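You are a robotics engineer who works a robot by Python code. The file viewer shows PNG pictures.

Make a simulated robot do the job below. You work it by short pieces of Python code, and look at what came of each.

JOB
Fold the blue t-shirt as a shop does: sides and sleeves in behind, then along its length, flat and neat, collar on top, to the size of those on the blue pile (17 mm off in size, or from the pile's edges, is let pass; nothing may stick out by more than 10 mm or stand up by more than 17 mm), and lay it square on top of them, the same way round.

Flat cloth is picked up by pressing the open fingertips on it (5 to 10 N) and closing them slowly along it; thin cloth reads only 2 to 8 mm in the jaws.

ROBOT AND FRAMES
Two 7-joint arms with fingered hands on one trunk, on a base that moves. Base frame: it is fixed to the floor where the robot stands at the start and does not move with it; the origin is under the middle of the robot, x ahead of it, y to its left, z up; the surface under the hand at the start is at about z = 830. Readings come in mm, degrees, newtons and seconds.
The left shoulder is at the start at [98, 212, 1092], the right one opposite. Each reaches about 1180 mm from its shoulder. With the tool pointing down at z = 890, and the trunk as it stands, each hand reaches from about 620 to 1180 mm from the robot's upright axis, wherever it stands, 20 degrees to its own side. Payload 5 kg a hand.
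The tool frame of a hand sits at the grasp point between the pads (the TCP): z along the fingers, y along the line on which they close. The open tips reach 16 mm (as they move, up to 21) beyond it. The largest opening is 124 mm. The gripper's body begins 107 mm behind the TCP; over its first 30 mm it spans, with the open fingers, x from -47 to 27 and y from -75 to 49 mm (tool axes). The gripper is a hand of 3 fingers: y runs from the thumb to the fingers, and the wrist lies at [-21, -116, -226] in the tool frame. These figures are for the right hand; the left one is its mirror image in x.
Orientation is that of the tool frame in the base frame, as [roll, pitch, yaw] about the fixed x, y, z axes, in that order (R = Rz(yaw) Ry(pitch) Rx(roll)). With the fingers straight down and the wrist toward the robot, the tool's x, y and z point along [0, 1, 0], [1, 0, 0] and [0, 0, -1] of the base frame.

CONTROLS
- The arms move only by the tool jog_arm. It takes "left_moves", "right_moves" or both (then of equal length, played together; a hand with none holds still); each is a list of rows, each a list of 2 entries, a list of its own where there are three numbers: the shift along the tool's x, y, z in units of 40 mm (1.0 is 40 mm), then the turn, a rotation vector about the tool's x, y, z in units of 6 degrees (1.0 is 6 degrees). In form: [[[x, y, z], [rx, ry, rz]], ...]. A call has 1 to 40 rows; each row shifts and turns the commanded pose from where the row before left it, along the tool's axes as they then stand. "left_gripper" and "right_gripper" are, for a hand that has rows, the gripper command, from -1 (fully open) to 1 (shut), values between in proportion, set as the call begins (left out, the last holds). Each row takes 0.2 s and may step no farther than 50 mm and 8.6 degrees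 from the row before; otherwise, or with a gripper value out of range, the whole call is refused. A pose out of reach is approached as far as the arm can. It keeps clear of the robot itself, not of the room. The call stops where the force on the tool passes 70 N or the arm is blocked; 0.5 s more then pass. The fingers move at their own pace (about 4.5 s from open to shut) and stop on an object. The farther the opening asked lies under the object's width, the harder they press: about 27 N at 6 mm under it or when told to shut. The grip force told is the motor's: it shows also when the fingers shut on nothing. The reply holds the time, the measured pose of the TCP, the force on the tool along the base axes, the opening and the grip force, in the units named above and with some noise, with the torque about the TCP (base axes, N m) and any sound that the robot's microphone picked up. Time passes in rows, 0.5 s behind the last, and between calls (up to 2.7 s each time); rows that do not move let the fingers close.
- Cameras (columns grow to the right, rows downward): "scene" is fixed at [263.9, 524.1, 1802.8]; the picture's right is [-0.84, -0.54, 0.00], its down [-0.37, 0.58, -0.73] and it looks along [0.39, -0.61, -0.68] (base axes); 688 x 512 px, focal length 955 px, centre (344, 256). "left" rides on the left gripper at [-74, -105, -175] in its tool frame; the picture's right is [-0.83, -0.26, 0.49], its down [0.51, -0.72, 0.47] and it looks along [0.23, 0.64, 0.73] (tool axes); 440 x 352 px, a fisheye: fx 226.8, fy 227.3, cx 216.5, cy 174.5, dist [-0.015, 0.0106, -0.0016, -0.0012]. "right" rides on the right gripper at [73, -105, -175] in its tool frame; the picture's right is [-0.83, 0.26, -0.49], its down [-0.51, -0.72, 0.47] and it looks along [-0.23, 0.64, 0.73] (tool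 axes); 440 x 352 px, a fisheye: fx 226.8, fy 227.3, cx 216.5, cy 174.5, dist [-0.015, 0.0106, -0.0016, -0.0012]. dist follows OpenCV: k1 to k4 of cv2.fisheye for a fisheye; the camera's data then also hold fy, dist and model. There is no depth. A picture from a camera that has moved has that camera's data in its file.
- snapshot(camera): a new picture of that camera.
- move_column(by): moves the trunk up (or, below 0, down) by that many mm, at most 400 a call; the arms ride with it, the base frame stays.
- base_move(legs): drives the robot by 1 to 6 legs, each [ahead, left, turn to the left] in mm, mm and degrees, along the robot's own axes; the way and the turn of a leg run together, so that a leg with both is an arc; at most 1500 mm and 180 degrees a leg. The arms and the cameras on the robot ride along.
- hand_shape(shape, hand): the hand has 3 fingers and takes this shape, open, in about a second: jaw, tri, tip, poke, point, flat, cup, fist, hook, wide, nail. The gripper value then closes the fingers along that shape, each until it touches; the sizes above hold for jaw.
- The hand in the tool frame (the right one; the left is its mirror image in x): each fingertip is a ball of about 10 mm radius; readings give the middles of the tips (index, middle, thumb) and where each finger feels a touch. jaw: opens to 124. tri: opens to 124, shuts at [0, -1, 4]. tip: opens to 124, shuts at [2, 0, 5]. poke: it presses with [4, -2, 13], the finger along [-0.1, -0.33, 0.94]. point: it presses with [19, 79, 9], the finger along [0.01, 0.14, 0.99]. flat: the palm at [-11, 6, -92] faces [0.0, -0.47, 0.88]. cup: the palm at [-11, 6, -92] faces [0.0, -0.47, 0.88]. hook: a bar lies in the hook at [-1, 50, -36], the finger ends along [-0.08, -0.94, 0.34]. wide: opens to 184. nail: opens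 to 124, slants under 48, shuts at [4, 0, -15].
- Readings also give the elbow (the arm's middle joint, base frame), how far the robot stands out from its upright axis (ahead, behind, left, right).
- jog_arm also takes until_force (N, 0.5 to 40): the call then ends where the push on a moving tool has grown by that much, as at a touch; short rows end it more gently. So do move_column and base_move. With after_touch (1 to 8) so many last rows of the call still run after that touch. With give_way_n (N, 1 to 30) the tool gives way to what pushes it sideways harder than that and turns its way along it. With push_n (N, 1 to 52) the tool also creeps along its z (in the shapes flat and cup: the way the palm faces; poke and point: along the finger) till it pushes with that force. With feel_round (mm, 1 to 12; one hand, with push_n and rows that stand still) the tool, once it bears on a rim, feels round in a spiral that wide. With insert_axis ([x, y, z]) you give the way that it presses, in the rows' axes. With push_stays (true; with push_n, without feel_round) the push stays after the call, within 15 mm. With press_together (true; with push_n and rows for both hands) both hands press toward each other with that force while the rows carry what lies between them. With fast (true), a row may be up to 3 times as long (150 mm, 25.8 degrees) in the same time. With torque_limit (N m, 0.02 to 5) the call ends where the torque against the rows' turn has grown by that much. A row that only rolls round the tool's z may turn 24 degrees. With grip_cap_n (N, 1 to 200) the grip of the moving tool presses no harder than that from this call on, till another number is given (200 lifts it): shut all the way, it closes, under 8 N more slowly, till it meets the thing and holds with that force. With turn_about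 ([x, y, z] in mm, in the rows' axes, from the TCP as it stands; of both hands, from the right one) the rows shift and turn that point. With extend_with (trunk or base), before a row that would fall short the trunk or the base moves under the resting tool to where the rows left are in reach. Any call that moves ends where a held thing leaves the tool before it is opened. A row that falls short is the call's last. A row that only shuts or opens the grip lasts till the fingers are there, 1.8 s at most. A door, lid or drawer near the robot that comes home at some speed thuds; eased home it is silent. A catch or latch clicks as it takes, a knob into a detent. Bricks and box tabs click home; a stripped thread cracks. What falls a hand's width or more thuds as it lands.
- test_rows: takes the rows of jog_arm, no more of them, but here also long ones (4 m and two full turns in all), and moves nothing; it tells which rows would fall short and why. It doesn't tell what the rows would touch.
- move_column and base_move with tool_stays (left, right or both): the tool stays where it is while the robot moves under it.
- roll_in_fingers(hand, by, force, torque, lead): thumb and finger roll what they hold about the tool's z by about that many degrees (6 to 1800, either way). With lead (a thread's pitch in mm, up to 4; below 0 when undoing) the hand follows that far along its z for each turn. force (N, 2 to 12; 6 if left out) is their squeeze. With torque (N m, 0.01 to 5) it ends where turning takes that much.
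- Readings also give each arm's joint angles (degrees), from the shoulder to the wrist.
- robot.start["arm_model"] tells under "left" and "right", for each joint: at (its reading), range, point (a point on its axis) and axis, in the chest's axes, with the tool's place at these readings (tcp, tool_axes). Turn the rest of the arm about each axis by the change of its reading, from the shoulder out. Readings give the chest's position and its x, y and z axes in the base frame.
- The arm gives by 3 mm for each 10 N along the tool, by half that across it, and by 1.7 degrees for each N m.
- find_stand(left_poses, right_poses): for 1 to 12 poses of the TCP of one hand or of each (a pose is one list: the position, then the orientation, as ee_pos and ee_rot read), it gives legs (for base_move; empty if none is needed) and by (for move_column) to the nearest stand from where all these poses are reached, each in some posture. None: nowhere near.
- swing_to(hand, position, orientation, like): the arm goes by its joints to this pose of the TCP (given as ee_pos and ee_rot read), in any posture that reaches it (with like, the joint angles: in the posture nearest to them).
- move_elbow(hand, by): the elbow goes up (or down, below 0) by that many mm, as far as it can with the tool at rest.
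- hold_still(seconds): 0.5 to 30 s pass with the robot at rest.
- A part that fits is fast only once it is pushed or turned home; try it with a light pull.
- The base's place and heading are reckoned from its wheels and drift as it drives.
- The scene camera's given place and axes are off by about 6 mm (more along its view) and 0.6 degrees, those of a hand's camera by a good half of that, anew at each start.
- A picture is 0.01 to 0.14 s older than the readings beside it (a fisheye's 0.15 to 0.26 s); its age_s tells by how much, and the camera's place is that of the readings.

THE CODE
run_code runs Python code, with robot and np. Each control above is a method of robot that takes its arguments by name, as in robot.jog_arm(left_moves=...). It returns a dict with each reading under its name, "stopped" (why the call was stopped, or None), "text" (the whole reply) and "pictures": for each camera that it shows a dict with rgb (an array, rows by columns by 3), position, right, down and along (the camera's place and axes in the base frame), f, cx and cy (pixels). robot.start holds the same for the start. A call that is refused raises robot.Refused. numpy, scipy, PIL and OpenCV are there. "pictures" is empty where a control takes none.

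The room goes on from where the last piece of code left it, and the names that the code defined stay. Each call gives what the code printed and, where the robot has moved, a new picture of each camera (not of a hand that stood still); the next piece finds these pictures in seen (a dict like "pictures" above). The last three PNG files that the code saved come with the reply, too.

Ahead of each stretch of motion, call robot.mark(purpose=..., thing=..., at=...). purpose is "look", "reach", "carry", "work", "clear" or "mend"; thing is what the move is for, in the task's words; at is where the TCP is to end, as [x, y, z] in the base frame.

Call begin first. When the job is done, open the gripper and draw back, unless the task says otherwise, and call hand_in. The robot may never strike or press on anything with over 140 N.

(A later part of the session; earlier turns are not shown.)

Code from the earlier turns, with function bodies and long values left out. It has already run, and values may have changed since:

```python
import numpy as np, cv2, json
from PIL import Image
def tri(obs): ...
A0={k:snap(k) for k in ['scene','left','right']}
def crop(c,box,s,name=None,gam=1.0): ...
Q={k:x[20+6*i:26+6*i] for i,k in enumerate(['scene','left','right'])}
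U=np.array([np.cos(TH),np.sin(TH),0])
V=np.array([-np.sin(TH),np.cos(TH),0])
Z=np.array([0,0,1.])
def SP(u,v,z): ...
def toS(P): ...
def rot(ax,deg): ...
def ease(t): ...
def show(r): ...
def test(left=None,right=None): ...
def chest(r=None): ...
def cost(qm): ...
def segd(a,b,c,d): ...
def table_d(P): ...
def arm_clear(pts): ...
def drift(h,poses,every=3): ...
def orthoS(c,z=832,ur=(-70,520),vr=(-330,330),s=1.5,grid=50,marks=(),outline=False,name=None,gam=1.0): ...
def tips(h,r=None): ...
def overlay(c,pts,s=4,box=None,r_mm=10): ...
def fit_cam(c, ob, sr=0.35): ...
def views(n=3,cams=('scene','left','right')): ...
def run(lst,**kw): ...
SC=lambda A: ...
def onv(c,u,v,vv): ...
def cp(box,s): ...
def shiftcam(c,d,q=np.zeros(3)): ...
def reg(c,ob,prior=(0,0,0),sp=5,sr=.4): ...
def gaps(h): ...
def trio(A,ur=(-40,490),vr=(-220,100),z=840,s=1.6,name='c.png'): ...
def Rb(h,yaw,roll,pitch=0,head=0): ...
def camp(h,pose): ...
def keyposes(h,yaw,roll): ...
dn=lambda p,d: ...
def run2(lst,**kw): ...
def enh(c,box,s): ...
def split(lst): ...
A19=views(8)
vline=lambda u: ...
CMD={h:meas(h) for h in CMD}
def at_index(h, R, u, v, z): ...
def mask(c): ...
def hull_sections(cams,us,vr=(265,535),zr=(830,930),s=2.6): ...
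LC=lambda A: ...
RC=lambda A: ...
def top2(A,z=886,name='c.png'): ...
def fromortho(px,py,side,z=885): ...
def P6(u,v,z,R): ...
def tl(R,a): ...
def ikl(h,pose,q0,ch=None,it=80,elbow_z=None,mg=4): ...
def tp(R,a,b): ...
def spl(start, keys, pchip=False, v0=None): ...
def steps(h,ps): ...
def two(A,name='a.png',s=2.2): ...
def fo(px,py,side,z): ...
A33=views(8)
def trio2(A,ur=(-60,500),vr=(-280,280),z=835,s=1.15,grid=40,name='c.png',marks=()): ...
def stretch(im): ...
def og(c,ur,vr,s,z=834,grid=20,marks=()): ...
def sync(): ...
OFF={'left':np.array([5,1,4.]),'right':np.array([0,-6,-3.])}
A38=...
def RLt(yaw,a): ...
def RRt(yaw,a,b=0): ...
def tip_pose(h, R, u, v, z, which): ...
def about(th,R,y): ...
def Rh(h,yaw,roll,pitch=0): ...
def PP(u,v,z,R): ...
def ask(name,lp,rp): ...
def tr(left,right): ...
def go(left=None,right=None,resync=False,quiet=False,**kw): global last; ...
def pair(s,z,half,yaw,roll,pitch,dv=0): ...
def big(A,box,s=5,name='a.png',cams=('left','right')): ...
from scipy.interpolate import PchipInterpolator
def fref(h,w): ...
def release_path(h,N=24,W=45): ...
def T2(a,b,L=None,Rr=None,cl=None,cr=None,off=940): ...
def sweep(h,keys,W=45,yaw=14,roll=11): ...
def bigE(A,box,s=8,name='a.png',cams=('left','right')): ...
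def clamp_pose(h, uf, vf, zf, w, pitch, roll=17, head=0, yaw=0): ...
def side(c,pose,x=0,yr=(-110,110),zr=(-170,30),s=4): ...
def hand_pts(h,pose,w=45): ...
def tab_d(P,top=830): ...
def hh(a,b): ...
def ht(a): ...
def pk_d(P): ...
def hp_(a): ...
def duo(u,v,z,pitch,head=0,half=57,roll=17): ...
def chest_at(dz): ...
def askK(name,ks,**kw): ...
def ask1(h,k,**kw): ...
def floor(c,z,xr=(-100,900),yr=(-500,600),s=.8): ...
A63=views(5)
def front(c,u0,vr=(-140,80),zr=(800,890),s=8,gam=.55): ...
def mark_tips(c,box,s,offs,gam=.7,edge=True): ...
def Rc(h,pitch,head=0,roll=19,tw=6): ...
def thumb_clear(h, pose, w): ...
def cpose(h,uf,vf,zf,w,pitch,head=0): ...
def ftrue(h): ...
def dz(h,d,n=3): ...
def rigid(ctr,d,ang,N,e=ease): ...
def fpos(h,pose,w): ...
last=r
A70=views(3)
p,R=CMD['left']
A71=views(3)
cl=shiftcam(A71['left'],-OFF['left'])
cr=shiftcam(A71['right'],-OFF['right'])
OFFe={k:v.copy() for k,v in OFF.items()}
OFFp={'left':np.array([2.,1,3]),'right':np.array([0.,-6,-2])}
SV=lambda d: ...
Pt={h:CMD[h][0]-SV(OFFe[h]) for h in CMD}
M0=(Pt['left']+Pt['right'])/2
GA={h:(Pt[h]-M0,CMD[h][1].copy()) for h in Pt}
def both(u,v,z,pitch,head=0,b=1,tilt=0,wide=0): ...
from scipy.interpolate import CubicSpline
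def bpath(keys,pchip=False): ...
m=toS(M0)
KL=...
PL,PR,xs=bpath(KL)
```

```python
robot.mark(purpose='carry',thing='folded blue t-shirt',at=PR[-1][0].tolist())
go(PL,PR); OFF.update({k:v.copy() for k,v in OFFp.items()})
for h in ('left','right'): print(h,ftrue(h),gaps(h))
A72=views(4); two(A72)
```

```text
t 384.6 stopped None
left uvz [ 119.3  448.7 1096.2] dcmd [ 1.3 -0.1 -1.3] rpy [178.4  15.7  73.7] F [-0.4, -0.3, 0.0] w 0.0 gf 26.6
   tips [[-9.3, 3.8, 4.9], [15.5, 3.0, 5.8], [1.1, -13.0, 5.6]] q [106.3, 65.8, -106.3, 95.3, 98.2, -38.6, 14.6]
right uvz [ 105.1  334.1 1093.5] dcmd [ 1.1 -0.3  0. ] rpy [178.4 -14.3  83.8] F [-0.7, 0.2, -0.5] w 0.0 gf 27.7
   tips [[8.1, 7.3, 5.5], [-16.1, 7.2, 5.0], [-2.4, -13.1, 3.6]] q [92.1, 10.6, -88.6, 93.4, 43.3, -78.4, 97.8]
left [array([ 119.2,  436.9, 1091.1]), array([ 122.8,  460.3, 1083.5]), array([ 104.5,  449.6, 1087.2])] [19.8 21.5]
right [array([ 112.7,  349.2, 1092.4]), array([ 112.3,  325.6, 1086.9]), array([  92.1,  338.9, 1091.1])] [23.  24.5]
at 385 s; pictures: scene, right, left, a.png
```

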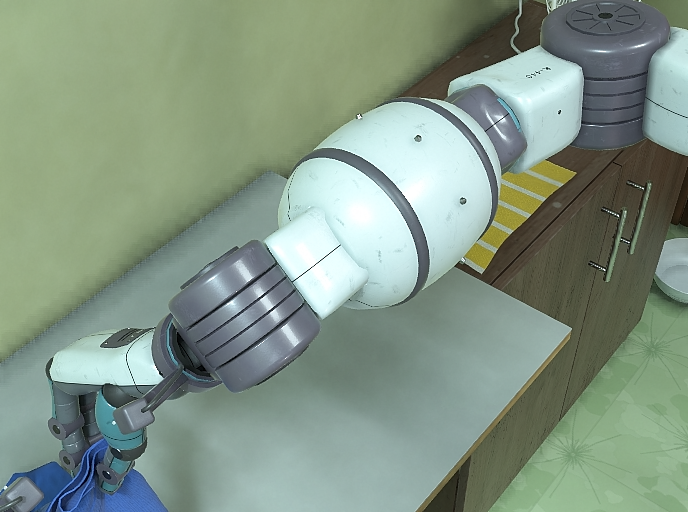

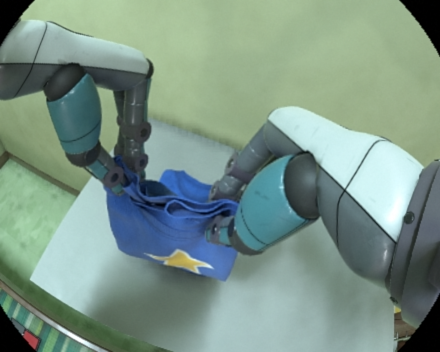

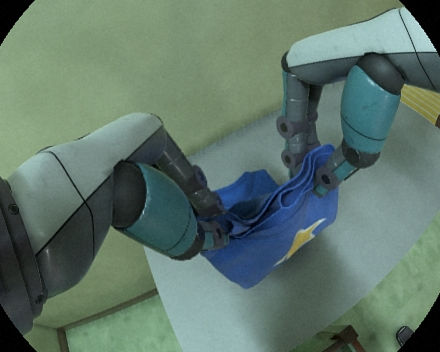

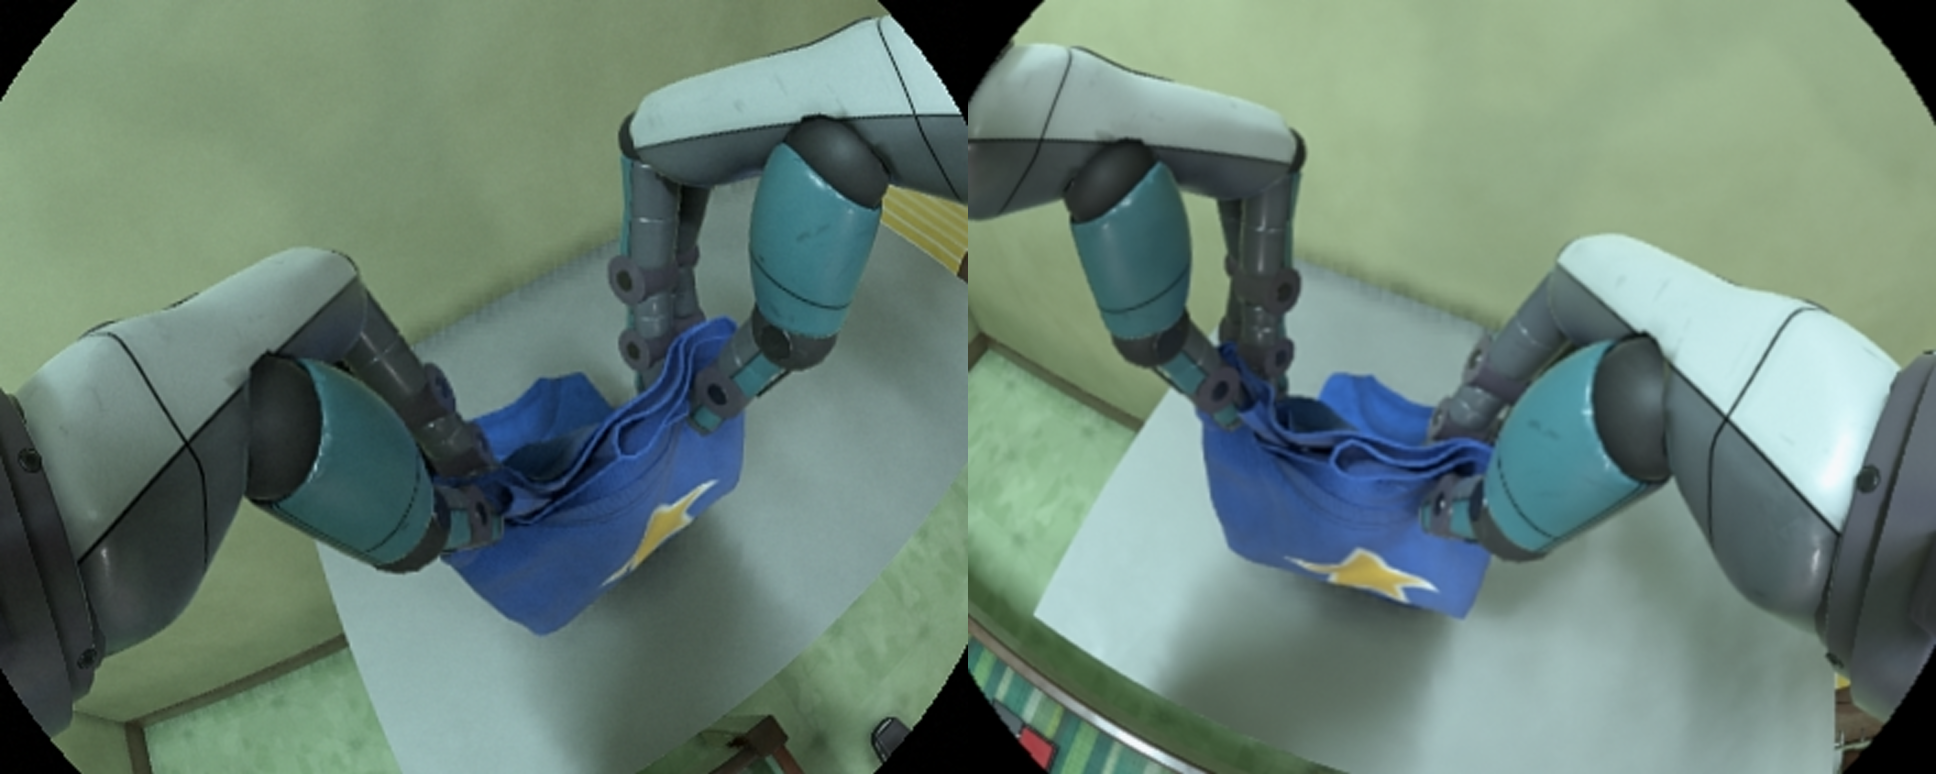

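```python
cl,cr=LC(A72),RC(A72)
def T22(a,b):
    P,e=tri([(cl,(a[0]+.5)/2.2-.5,(a[1]+.5)/2.2-.5),(cr,(b[0]-968+.5)/2.2-.5,(b[1]+.5)/2.2-.5)]); return toS(P).round(0),e
print(toS(cl['position']),toS(cr['position']))
for nm,a,b in [('BL',(540,633),(1234,553)),('BR',(738,485),(1462,618)),('star L',(603,585),(1284,558)),('star R',(714,482),(1438,589)),('table corner wallL',(315,540),(1190,400))]:
    print(nm,T22(a,b))
Image.fromarray(np.hstack([front(c,92,vr=(280,510),zr=(870,1130),s=3.6,gam=.8) for c in (cl,cr)])).save('a.png')
top2(A72,z=864)
```

```text
[   6.1  445.1 1278.1] [  -4.2  370.5 1279.1]
BL (array([ 98., 462., 871.]), [0.4, 0.4])
BR (array([ 92., 284., 944.]), [2.0, 2.0])
star L (array([ 82., 409., 971.]), [1.4, 1.4])
star R (array([ 95., 313., 981.]), [2.2, 2.2])
table corner wallL (array([ 130.,  506., 1065.]), [29.5, 29.5])
at 385 s; pictures: a.png, c.png
```

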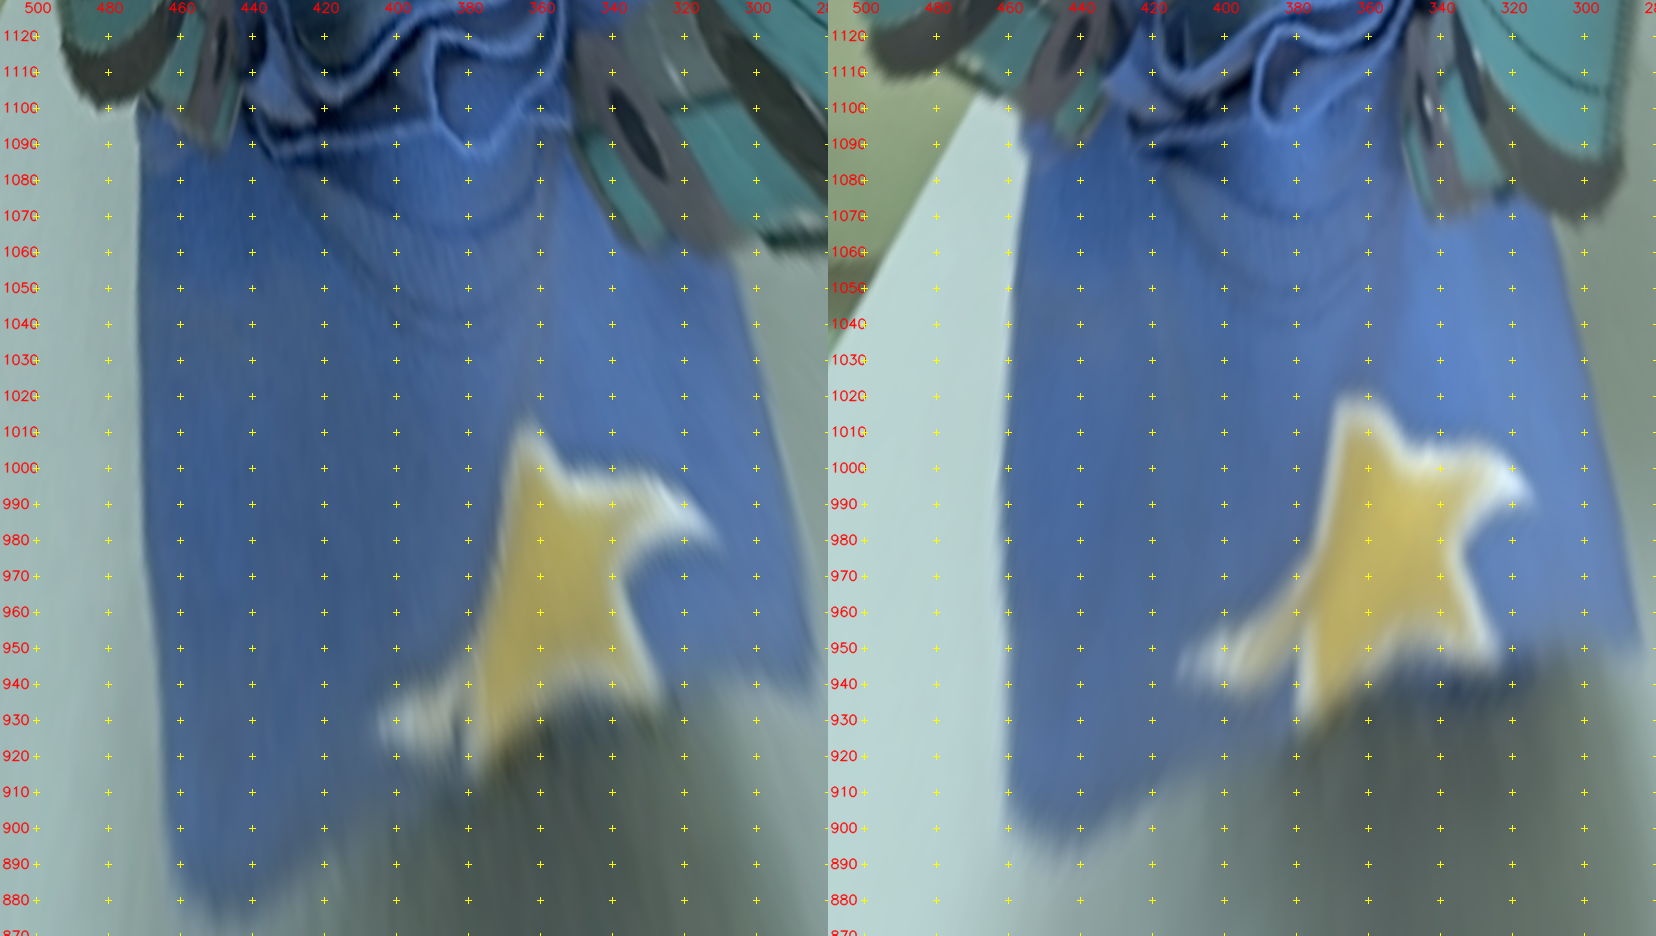

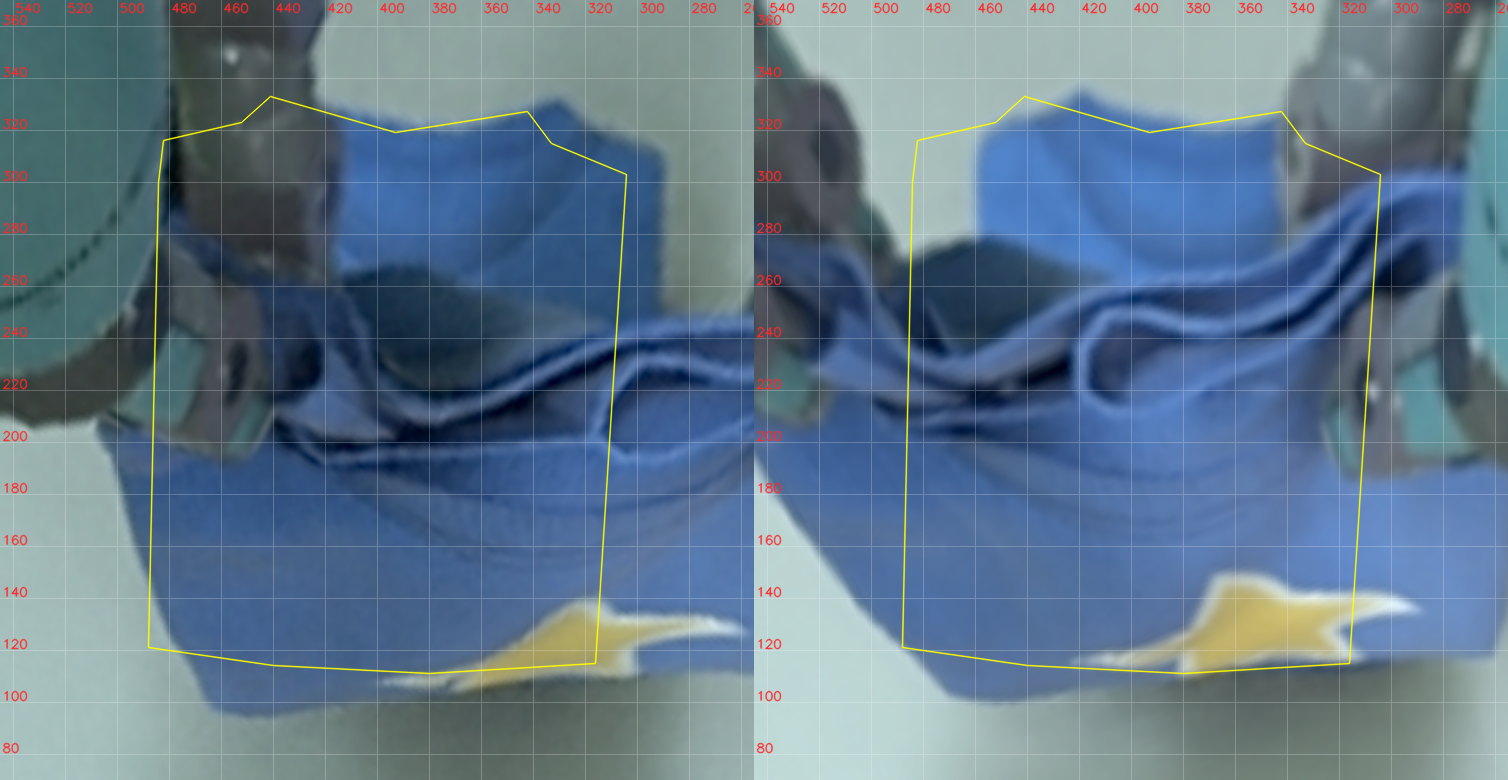

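```python
sc=SC(A72)
Image.fromarray(mark_tips(sc,(0,380,200,512),6,OFF,edge=False)).save('a.png')
Image.fromarray(np.hstack([mark_tips(cl,(160,110,370,300),4,OFF,.7,False),mark_tips(cr,(70,110,280,300),4,OFF,.7,False)])).save('b.png')
c63=shiftcam(A63['right'],(0,6,3))
Image.fromarray(np.hstack([orthoS(c,z=830,ur=(-100,560),vr=(200,760),s=1.1,grid=50) for c in (cl,cr,c63)])).save('c.png')
print(last['chest position'],last['chest axes'],last['robot x, y, heading'])
```

```text
[-4.7, -0.0, 1371.4] [[0.9854, 0.0001, -0.1703], [-0.0001, 1.0, 0.0], [0.1703, 0.0, 0.9854]] [-1.1, -2.1, -0.1]
at 385 s; pictures: a.png, b.png, c.png
```

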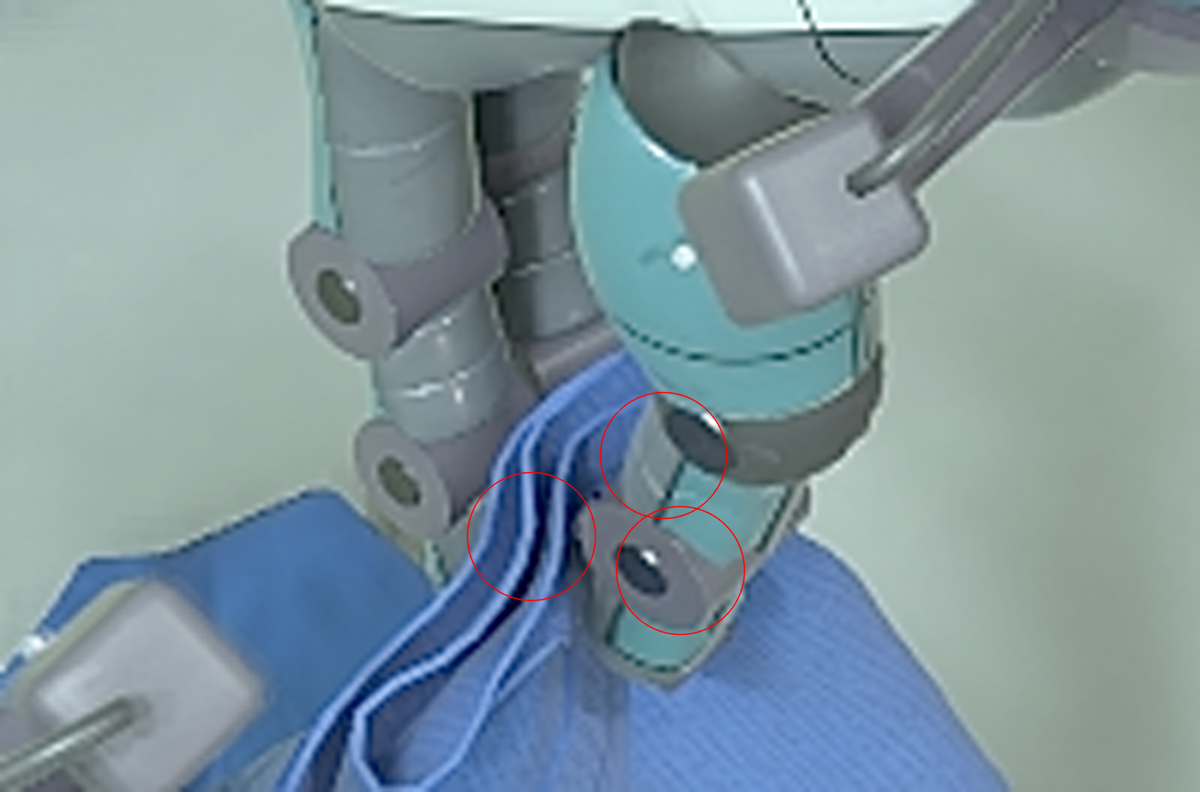

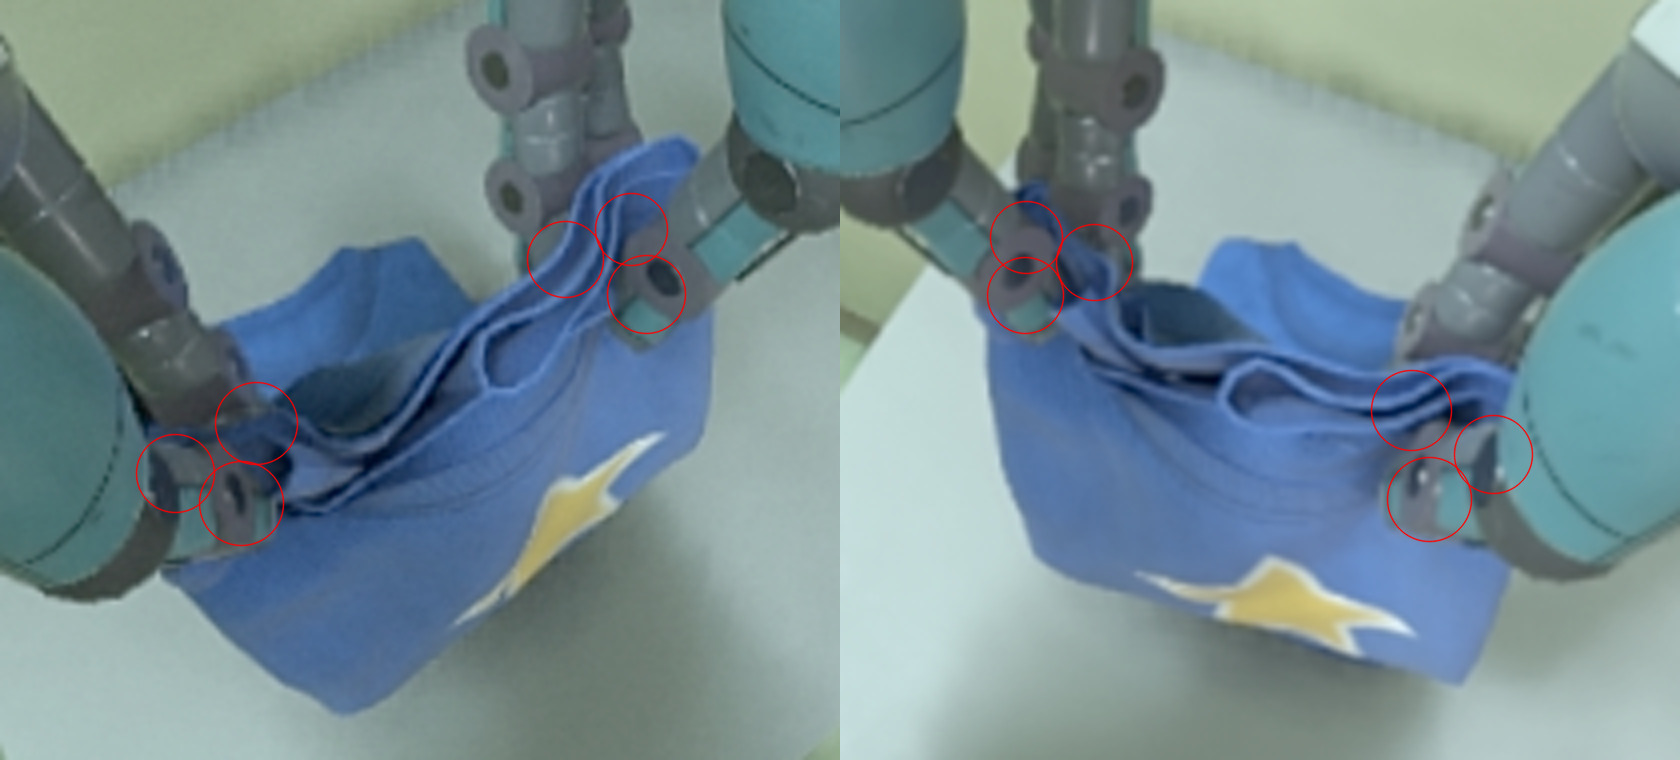

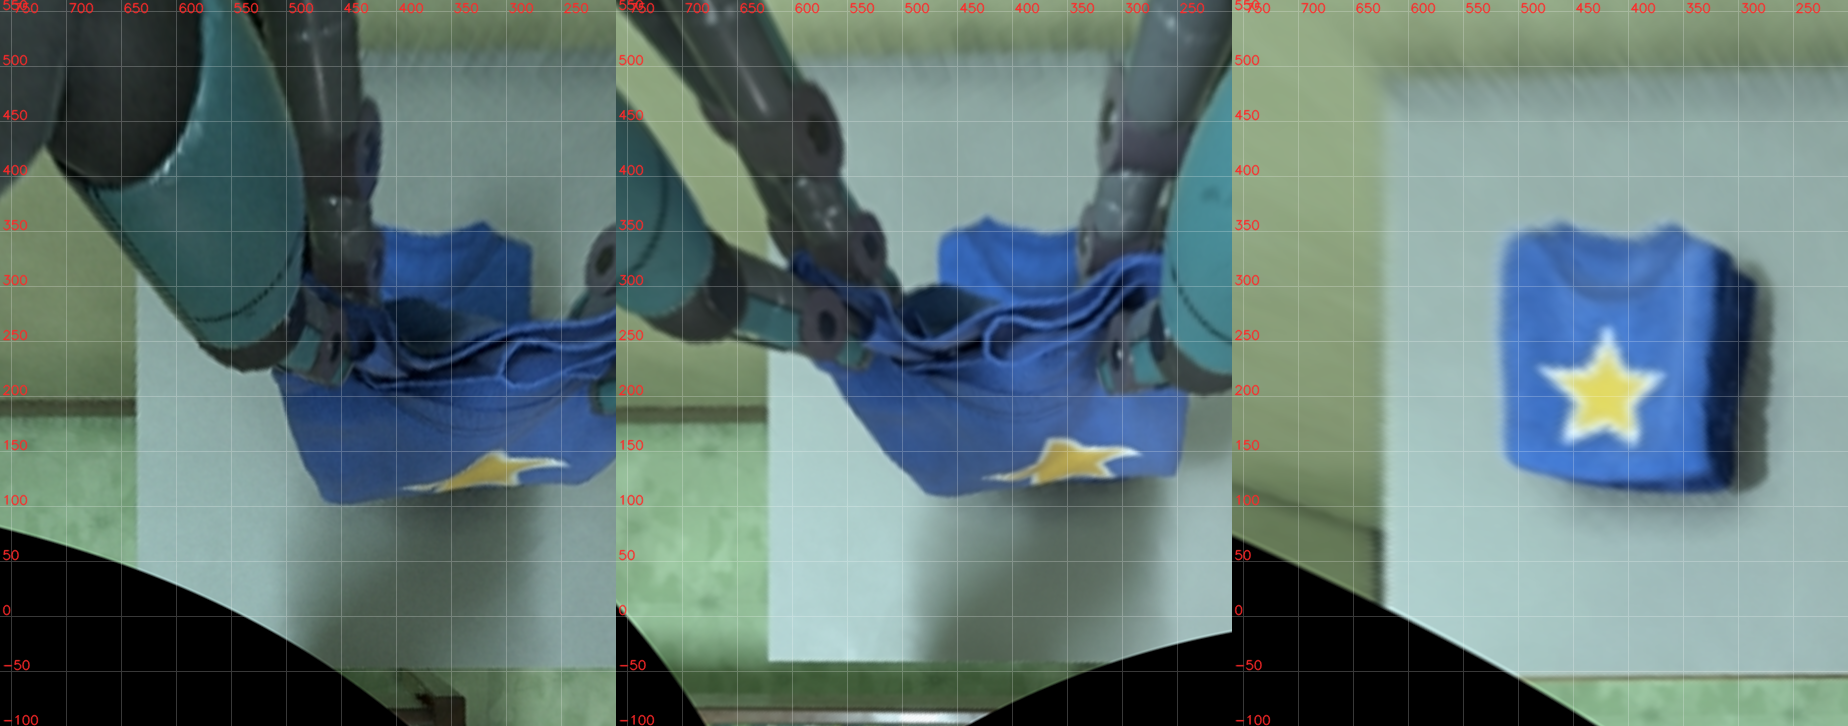

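```python
robot.mark(purpose='carry',thing='folded blue t-shirt',at=CMD['right'][0].tolist())
r=robot.move_column(by=-230,tool_stays='both'); last=r; show(r); CH=chest(); print(CH[0],r['left_elbow'],r['right_elbow'],gaps('left'),gaps('right'))
A73=views(5); two(A73); cl,cr=LC(A73),RC(A73)
Image.fromarray(np.hstack([orthoS(c,z=830,ur=(-100,560),vr=(200,760),s=1.3,grid=50) for c in (cl,cr)])).save('b.png')
top2(A73,z=864)
```

```text
t 389.2 stopped None
left uvz [ 119.1  449.4 1097.1] dcmd [ 1.2  0.6 -0.4] rpy [178.3  15.8  73. ] F [-0.2, -0.4, -0.2] w 0.0 gf 27.5
   tips [[-9.3, 3.8, 4.9], [15.5, 3.0, 5.8], [1.1, -13.0, 5.6]] q [140.1, 72.1, -88.3, 103.5, 101.3, -64.2, 21.1]
right uvz [ 104.9  334.7 1093.7] dcmd [0.9 0.3 0.2] rpy [178.5 -14.4  83.6] F [-0.7, 0.4, -0.9] w 0.0 gf 26.8
   tips [[8.1, 7.3, 5.5], [-16.1, 7.2, 5.0], [-2.4, -13.1, 3.6]] q [124.9, 8.2, -69.9, 100.7, 53.9, -100.1, 93.8]
[  73.9    0.  1142.4] [264.0, 656.1, 1182.9] [569.1, -246.9, 1152.0] [19.8 21.5] [23.  24.5]
at 390 s; pictures: scene, a.png, b.png, c.png
```

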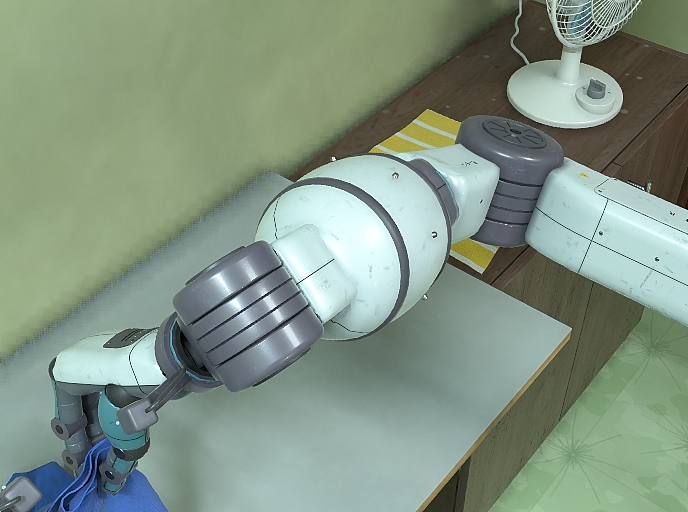

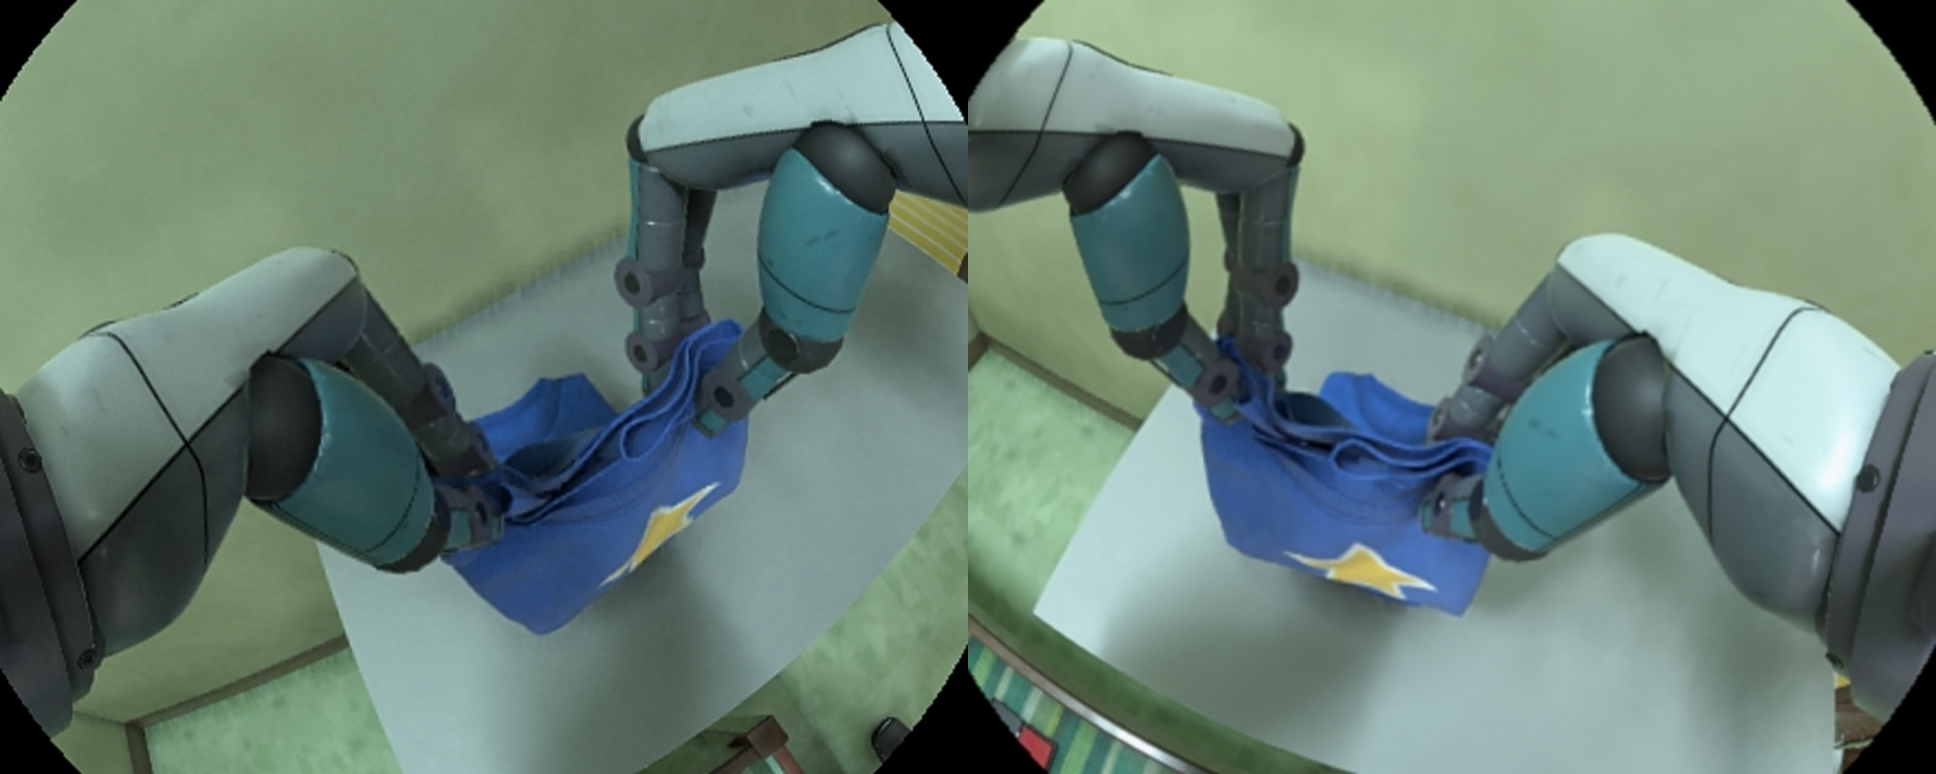

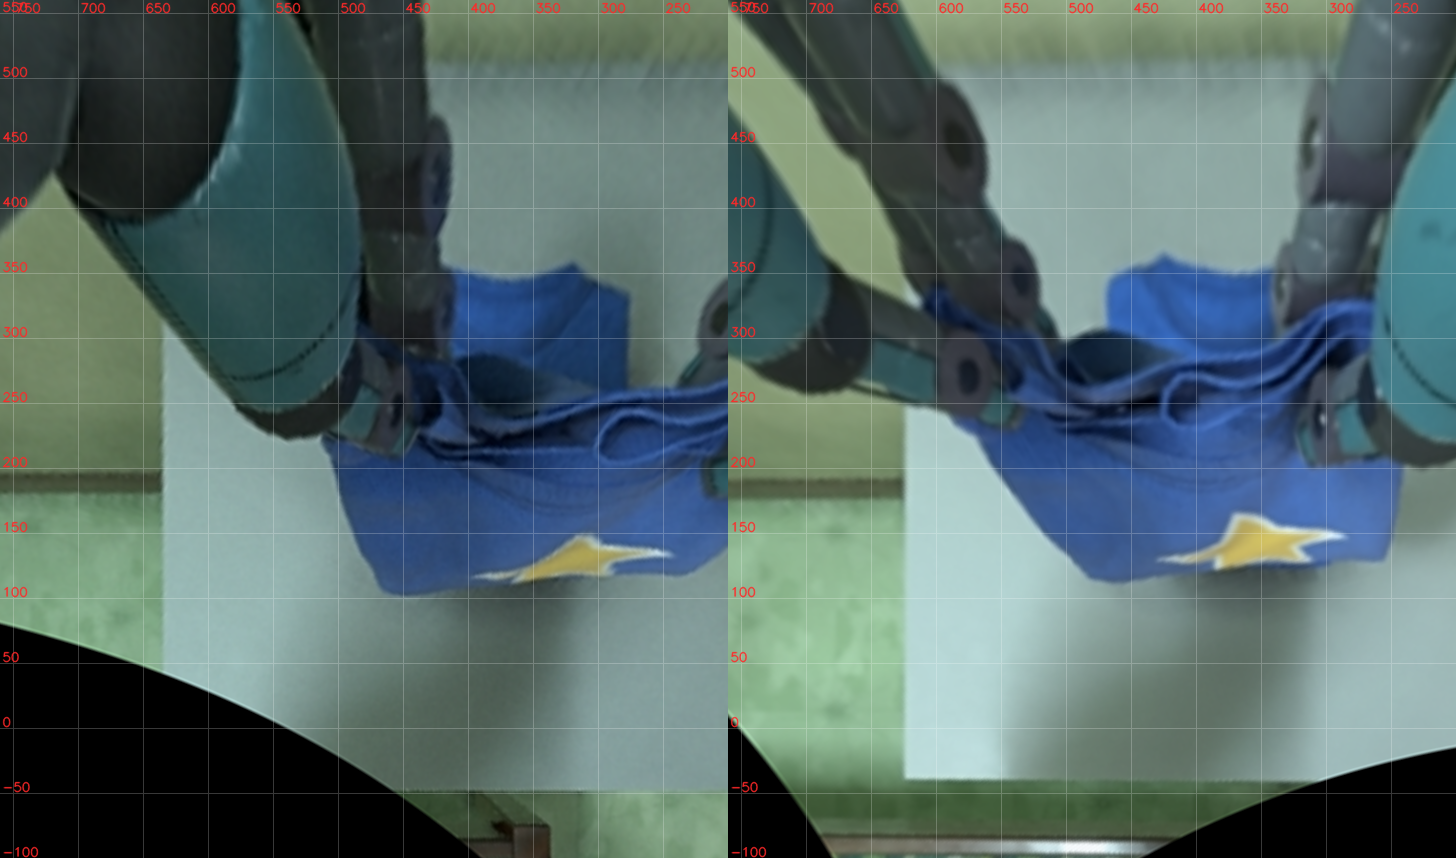

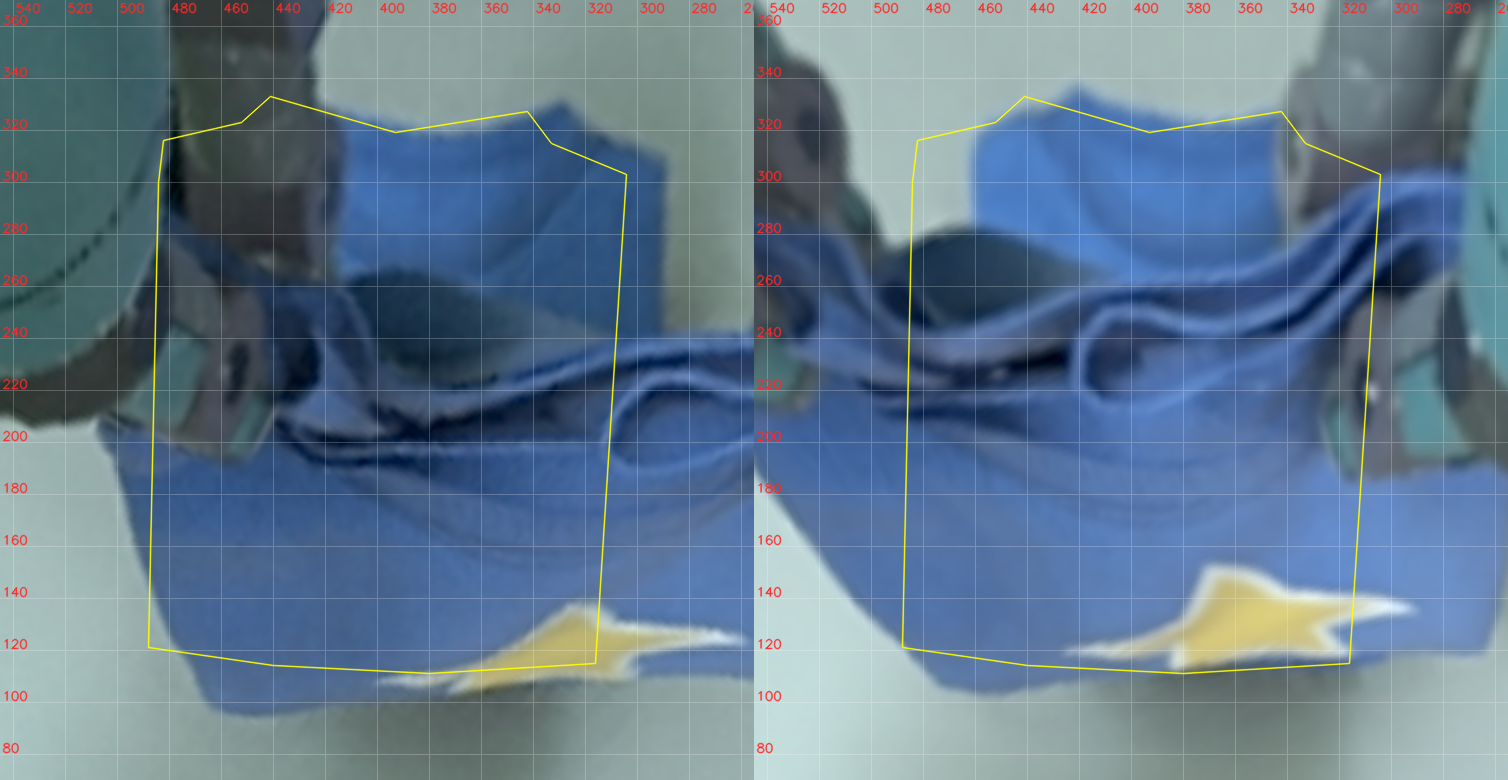

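```python
s0=robot.start['pictures']['scene']
Image.fromarray(np.hstack([crop(c,(0,440,140,512),6) for c in (s0,A63['scene'])])).save('a.png')
print(Q)
names=[k for k,v in globals().items() if isinstance(v,dict) and 'left' in v and isinstance(v['left'],dict) and 'rgb' in v['left']]
for k in names:
    v=globals()[k]; print(k,{h:toS(v[h]['position']).round(0).tolist() for h in ('left','right') if h in v})
print({h:toS(robot.start['pictures'][h]['position']).round(0) for h in ('left','right')})
```

```text
{'scene': array([ 0.2, -1.2, -1.4, -0.2, -0.5, -0.3]), 'left': array([ 2.5,  1.7,  3.2, -0.1, -0.1,  0.2]), 'right': array([ 0.9, -2.6, -4.2,  0.1, -0.2,  0.6])}
seen {'left': [8.0, 447.0, 1282.0], 'right': [-4.0, 365.0, 1277.0]}
P0 {'left': [68.0, 177.0, 1299.0], 'right': [26.0, -175.0, 1242.0]}
A0 {'left': [68.0, 177.0, 1299.0], 'right': [26.0, -175.0, 1242.0]}
B0 {'left': [68.0, 177.0, 1295.0], 'right': [25.0, -174.0, 1247.0]}
A1 {'left': [-45.0, 115.0, 1197.0], 'right': [114.0, -238.0, 1031.0]}
B1 {'left': [-45.0, 114.0, 1193.0], 'right': [110.0, -240.0, 1029.0]}
A2 {'left': [-51.0, 14.0, 1041.0], 'right': [331.0, -195.0, 1041.0]}
A3 {'left': [-46.0, 14.0, 1024.0], 'right': [323.0, -201.0, 1016.0]}
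A4 {'left': [-44.0, 66.0, 1086.0], 'right': [327.0, -153.0, 1077.0]}
A5 {'left': [-15.0, 9.0, 1023.0]}
A6 {'left': [-14.0, 40.0, 1024.0]}
A7 {'left': [-31.0, 175.0, 1171.0], 'right': [324.0, -51.0, 1174.0]}
A8 {'left': [-32.0, -80.0, 1054.0], 'right': [326.0, -299.0, 979.0]}
A9 {'left': [-32.0, 13.0, 1114.0], 'right': [325.0, -218.0, 1110.0]}
A10 {'left': [-32.0, 122.0, 1042.0], 'right': [311.0, -79.0, 1037.0]}
A11 {'left': [-33.0, 94.0, 1024.0], 'right': [309.0, -110.0, 1016.0]}
A12 {'left': [-31.0, -32.0, 1181.0], 'right': [311.0, -237.0, 1172.0]}
A13 {'left': [-32.0, 167.0, 986.0], 'right': [310.0, -24.0, 1051.0]}
A14 {'left': [-8.0, 159.0, 1126.0], 'right': [285.0, -90.0, 1118.0]}
A15 {'left': [-8.0, 159.0, 1125.0], 'right': [93.0, -96.0, 1122.0]}
A16 {'left': [97.0, -13.0, 1056.0], 'right': [91.0, -93.0, 1050.0]}
A17 {'left': [120.0, -20.0, 1026.0], 'right': [113.0, -87.0, 1018.0]}
A18 {'left': [247.0, -23.0, 1245.0], 'right': [241.0, -86.0, 1237.0]}
A19 {'left': [211.0, 426.0, 1188.0], 'right': [200.0, 363.0, 1178.0]}
A20 {'left': [-32.0, 436.0, 1012.0], 'right': [-37.0, 371.0, 1003.0]}
A21 {'left': [-54.0, 441.0, 995.0], 'right': [-59.0, 376.0, 986.0]}
A22 {'left': [-57.0, 428.0, 995.0], 'right': [-57.0, 364.0, 986.0]}
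A23 {'left': [71.0, 502.0, 1169.0], 'right': [59.0, 305.0, 1162.0]}
A24 {'left': [112.0, 503.0, 1050.0], 'right': [112.0, 303.0, 1041.0]}
A25 {'left': [106.0, 438.0, 1068.0], 'right': [111.0, 367.0, 1060.0]}
A26 {'left': [83.0, 494.0, 1060.0], 'right': [89.0, 324.0, 1055.0]}
A27 {'left': [83.0, 494.0, 1060.0], 'right': [89.0, 324.0, 1055.0]}
A28 {'left': [218.0, 591.0, 1120.0], 'right': [181.0, 136.0, 1163.0]}
A30 {'left': [-134.0, 551.0, 1174.0], 'right': [191.0, 324.0, 1099.0]}
A32 {'left': [-134.0, 550.0, 1174.0], 'right': [158.0, 320.0, 1101.0]}
A33 {'left': [-65.0, 415.0, 1353.0], 'right': [256.0, 78.0, 1299.0]}
A34 {'left': [-51.0, -25.0, 1043.0], 'right': [297.0, -314.0, 1012.0]}
A35 {'left': [12.0, 117.0, 1090.0], 'right': [304.0, -148.0, 1080.0]}
A36 {'left': [11.0, 105.0, 1023.0], 'right': [276.0, -163.0, 1014.0]}
A37 {'left': [-4.0, 84.0, 1106.0], 'right': [291.0, -167.0, 1096.0]}
A38 {'left': [-19.0, 383.0, 1359.0], 'right': [268.0, 53.0, 1292.0]}
A39 {'left': [9.0, -95.0, 1074.0], 'right': [292.0, -295.0, 964.0]}
A40 {'left': [23.0, 254.0, 1111.0], 'right': [313.0, -51.0, 1099.0]}
A41 {'left': [145.0, 251.0, 1021.0], 'right': [315.0, -57.0, 1015.0]}
A42 {'left': [118.0, 240.0, 1062.0], 'right': [318.0, -84.0, 1036.0]}
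A43 {'left': [41.0, -67.0, 1071.0], 'right': [299.0, -213.0, 936.0]}
A44 {'left': [23.0, -27.0, 1057.0], 'right': [303.0, -186.0, 1001.0]}
A45 {'left': [59.0, -6.0, 1125.0], 'right': [223.0, -248.0, 1155.0]}
A46 {'left': [59.0, 191.0, 965.0], 'right': [5.0, -222.0, 1000.0]}
A47 {'left': [59.0, 189.0, 962.0], 'right': [41.0, -271.0, 992.0]}
A48 {'left': [36.0, 49.0, 1021.0], 'right': [-59.0, -250.0, 1041.0]}
A49 {'left': [289.0, 107.0, 1049.0], 'right': [-58.0, -250.0, 1041.0]}
A50 {'left': [258.0, 54.0, 1019.0], 'right': [-48.0, -136.0, 1018.0]}
A51 {'left': [260.0, 51.0, 1022.0], 'right': [-68.0, -132.0, 1018.0]}
A52 {'left': [259.0, 51.0, 1022.0], 'right': [-77.0, -132.0, 1018.0]}
A53 {'left': [247.0, 43.0, 1058.0], 'right': [211.0, -153.0, 1165.0]}
A54 {'left': [270.0, -18.0, 1092.0], 'right': [256.0, -130.0, 1085.0]}
A55 {'left': [257.0, -39.0, 1038.0], 'right': [247.0, -113.0, 1027.0]}
A56 {'left': [209.0, -29.0, 1081.0], 'right': [199.0, -113.0, 1072.0]}
A57 {'left': [67.0, 2.0, 1175.0], 'right': [51.0, -78.0, 1168.0]}
A58 {'left': [-90.0, 23.0, 1048.0], 'right': [-106.0, -57.0, 1040.0]}
A59 {'left': [-74.0, 20.0, 1041.0], 'right': [-89.0, -61.0, 1033.0]}
A60 {'left': [-74.0, 20.0, 1041.0], 'right': [-89.0, -61.0, 1033.0]}
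A61 {'left': [-56.0, 25.0, 1085.0], 'right': [-75.0, -69.0, 1076.0]}
A62 {'left': [-130.0, 34.0, 1131.0], 'right': [-144.0, -61.0, 1116.0]}
A62b {'left': [-130.0, 34.0, 1131.0], 'right': [-144.0, -61.0, 1116.0]}
A63 {'left': [-306.0, 11.0, 796.0], 'right': [-144.0, -60.0, 1236.0]}
A64 {'left': [-306.0, 11.0, 796.0], 'right': [-319.0, -93.0, 959.0]}
A65 {'left': [-222.0, 36.0, 783.0], 'right': [-235.0, -45.0, 786.0]}
A67 {'left': [-280.0, 17.0, 759.0], 'right': [-284.0, -68.0, 757.0]}
A68 {'left': [-277.0, 13.0, 799.0], 'right': [-282.0, -65.0, 797.0]}
A69 {'left': [-277.0, 13.0, 799.0], 'right': [-282.0, -65.0, 797.0]}
A70 {'left': [-277.0, 13.0, 799.0], 'right': [-282.0, -65.0, 797.0]}
A71 {'left': [-276.0, 18.0, 799.0], 'right': [-282.0, -65.0, 797.0]}
A72 {'left': [8.0, 446.0, 1281.0], 'right': [-4.0, 365.0, 1277.0]}
A73 {'left': [8.0, 447.0, 1282.0], 'right': [-4.0, 365.0, 1277.0]}
{'left': array([  68.,  177., 1299.]), 'right': array([  26., -175., 1242.])}
at 390 s; pictures: a.png
```

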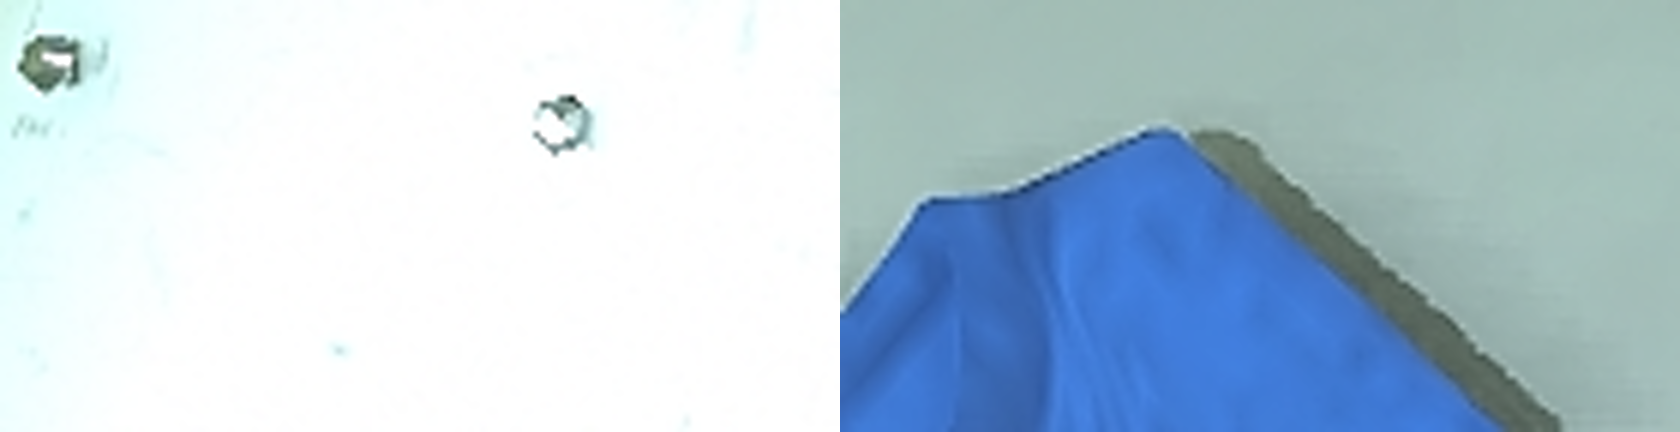

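```python
Image.fromarray(np.hstack([crop(globals()[k]['scene'],(0,440,120,512),4) for k in ('A3','A17','A35','A63')])).save('a.png')
ol=[(115,316),(111,380),(114,440),(121,488),(300,484),(316,482),(323,452),(333,441),(319,393),(327,342),(315,333),(303,304)]
def pv(c,z=864,s=1.5,ur=(60,380),vr=(240,560)):
    im=orthoS(c,z=z,ur=ur,vr=vr,s=s,grid=40,gam=.75)
    cv2.polylines(im,[np.array([((vr[1]-v)*s,(ur[1]-u)*s) for u,v in ol],np.int32)],True,(255,255,0),1,cv2.LINE_AA); return im
Image.fromarray(np.vstack([np.hstack([pv(LC(A0)),pv(LC(A19)),pv(RC(A19)),pv(SC(A63))]),np.hstack([pv(LC(A33)),pv(LC(A38)),pv(RC(A38)),pv(RC(A63))])])).save('b.png')
```

```text
at 390 s; pictures: a.png, b.png
```

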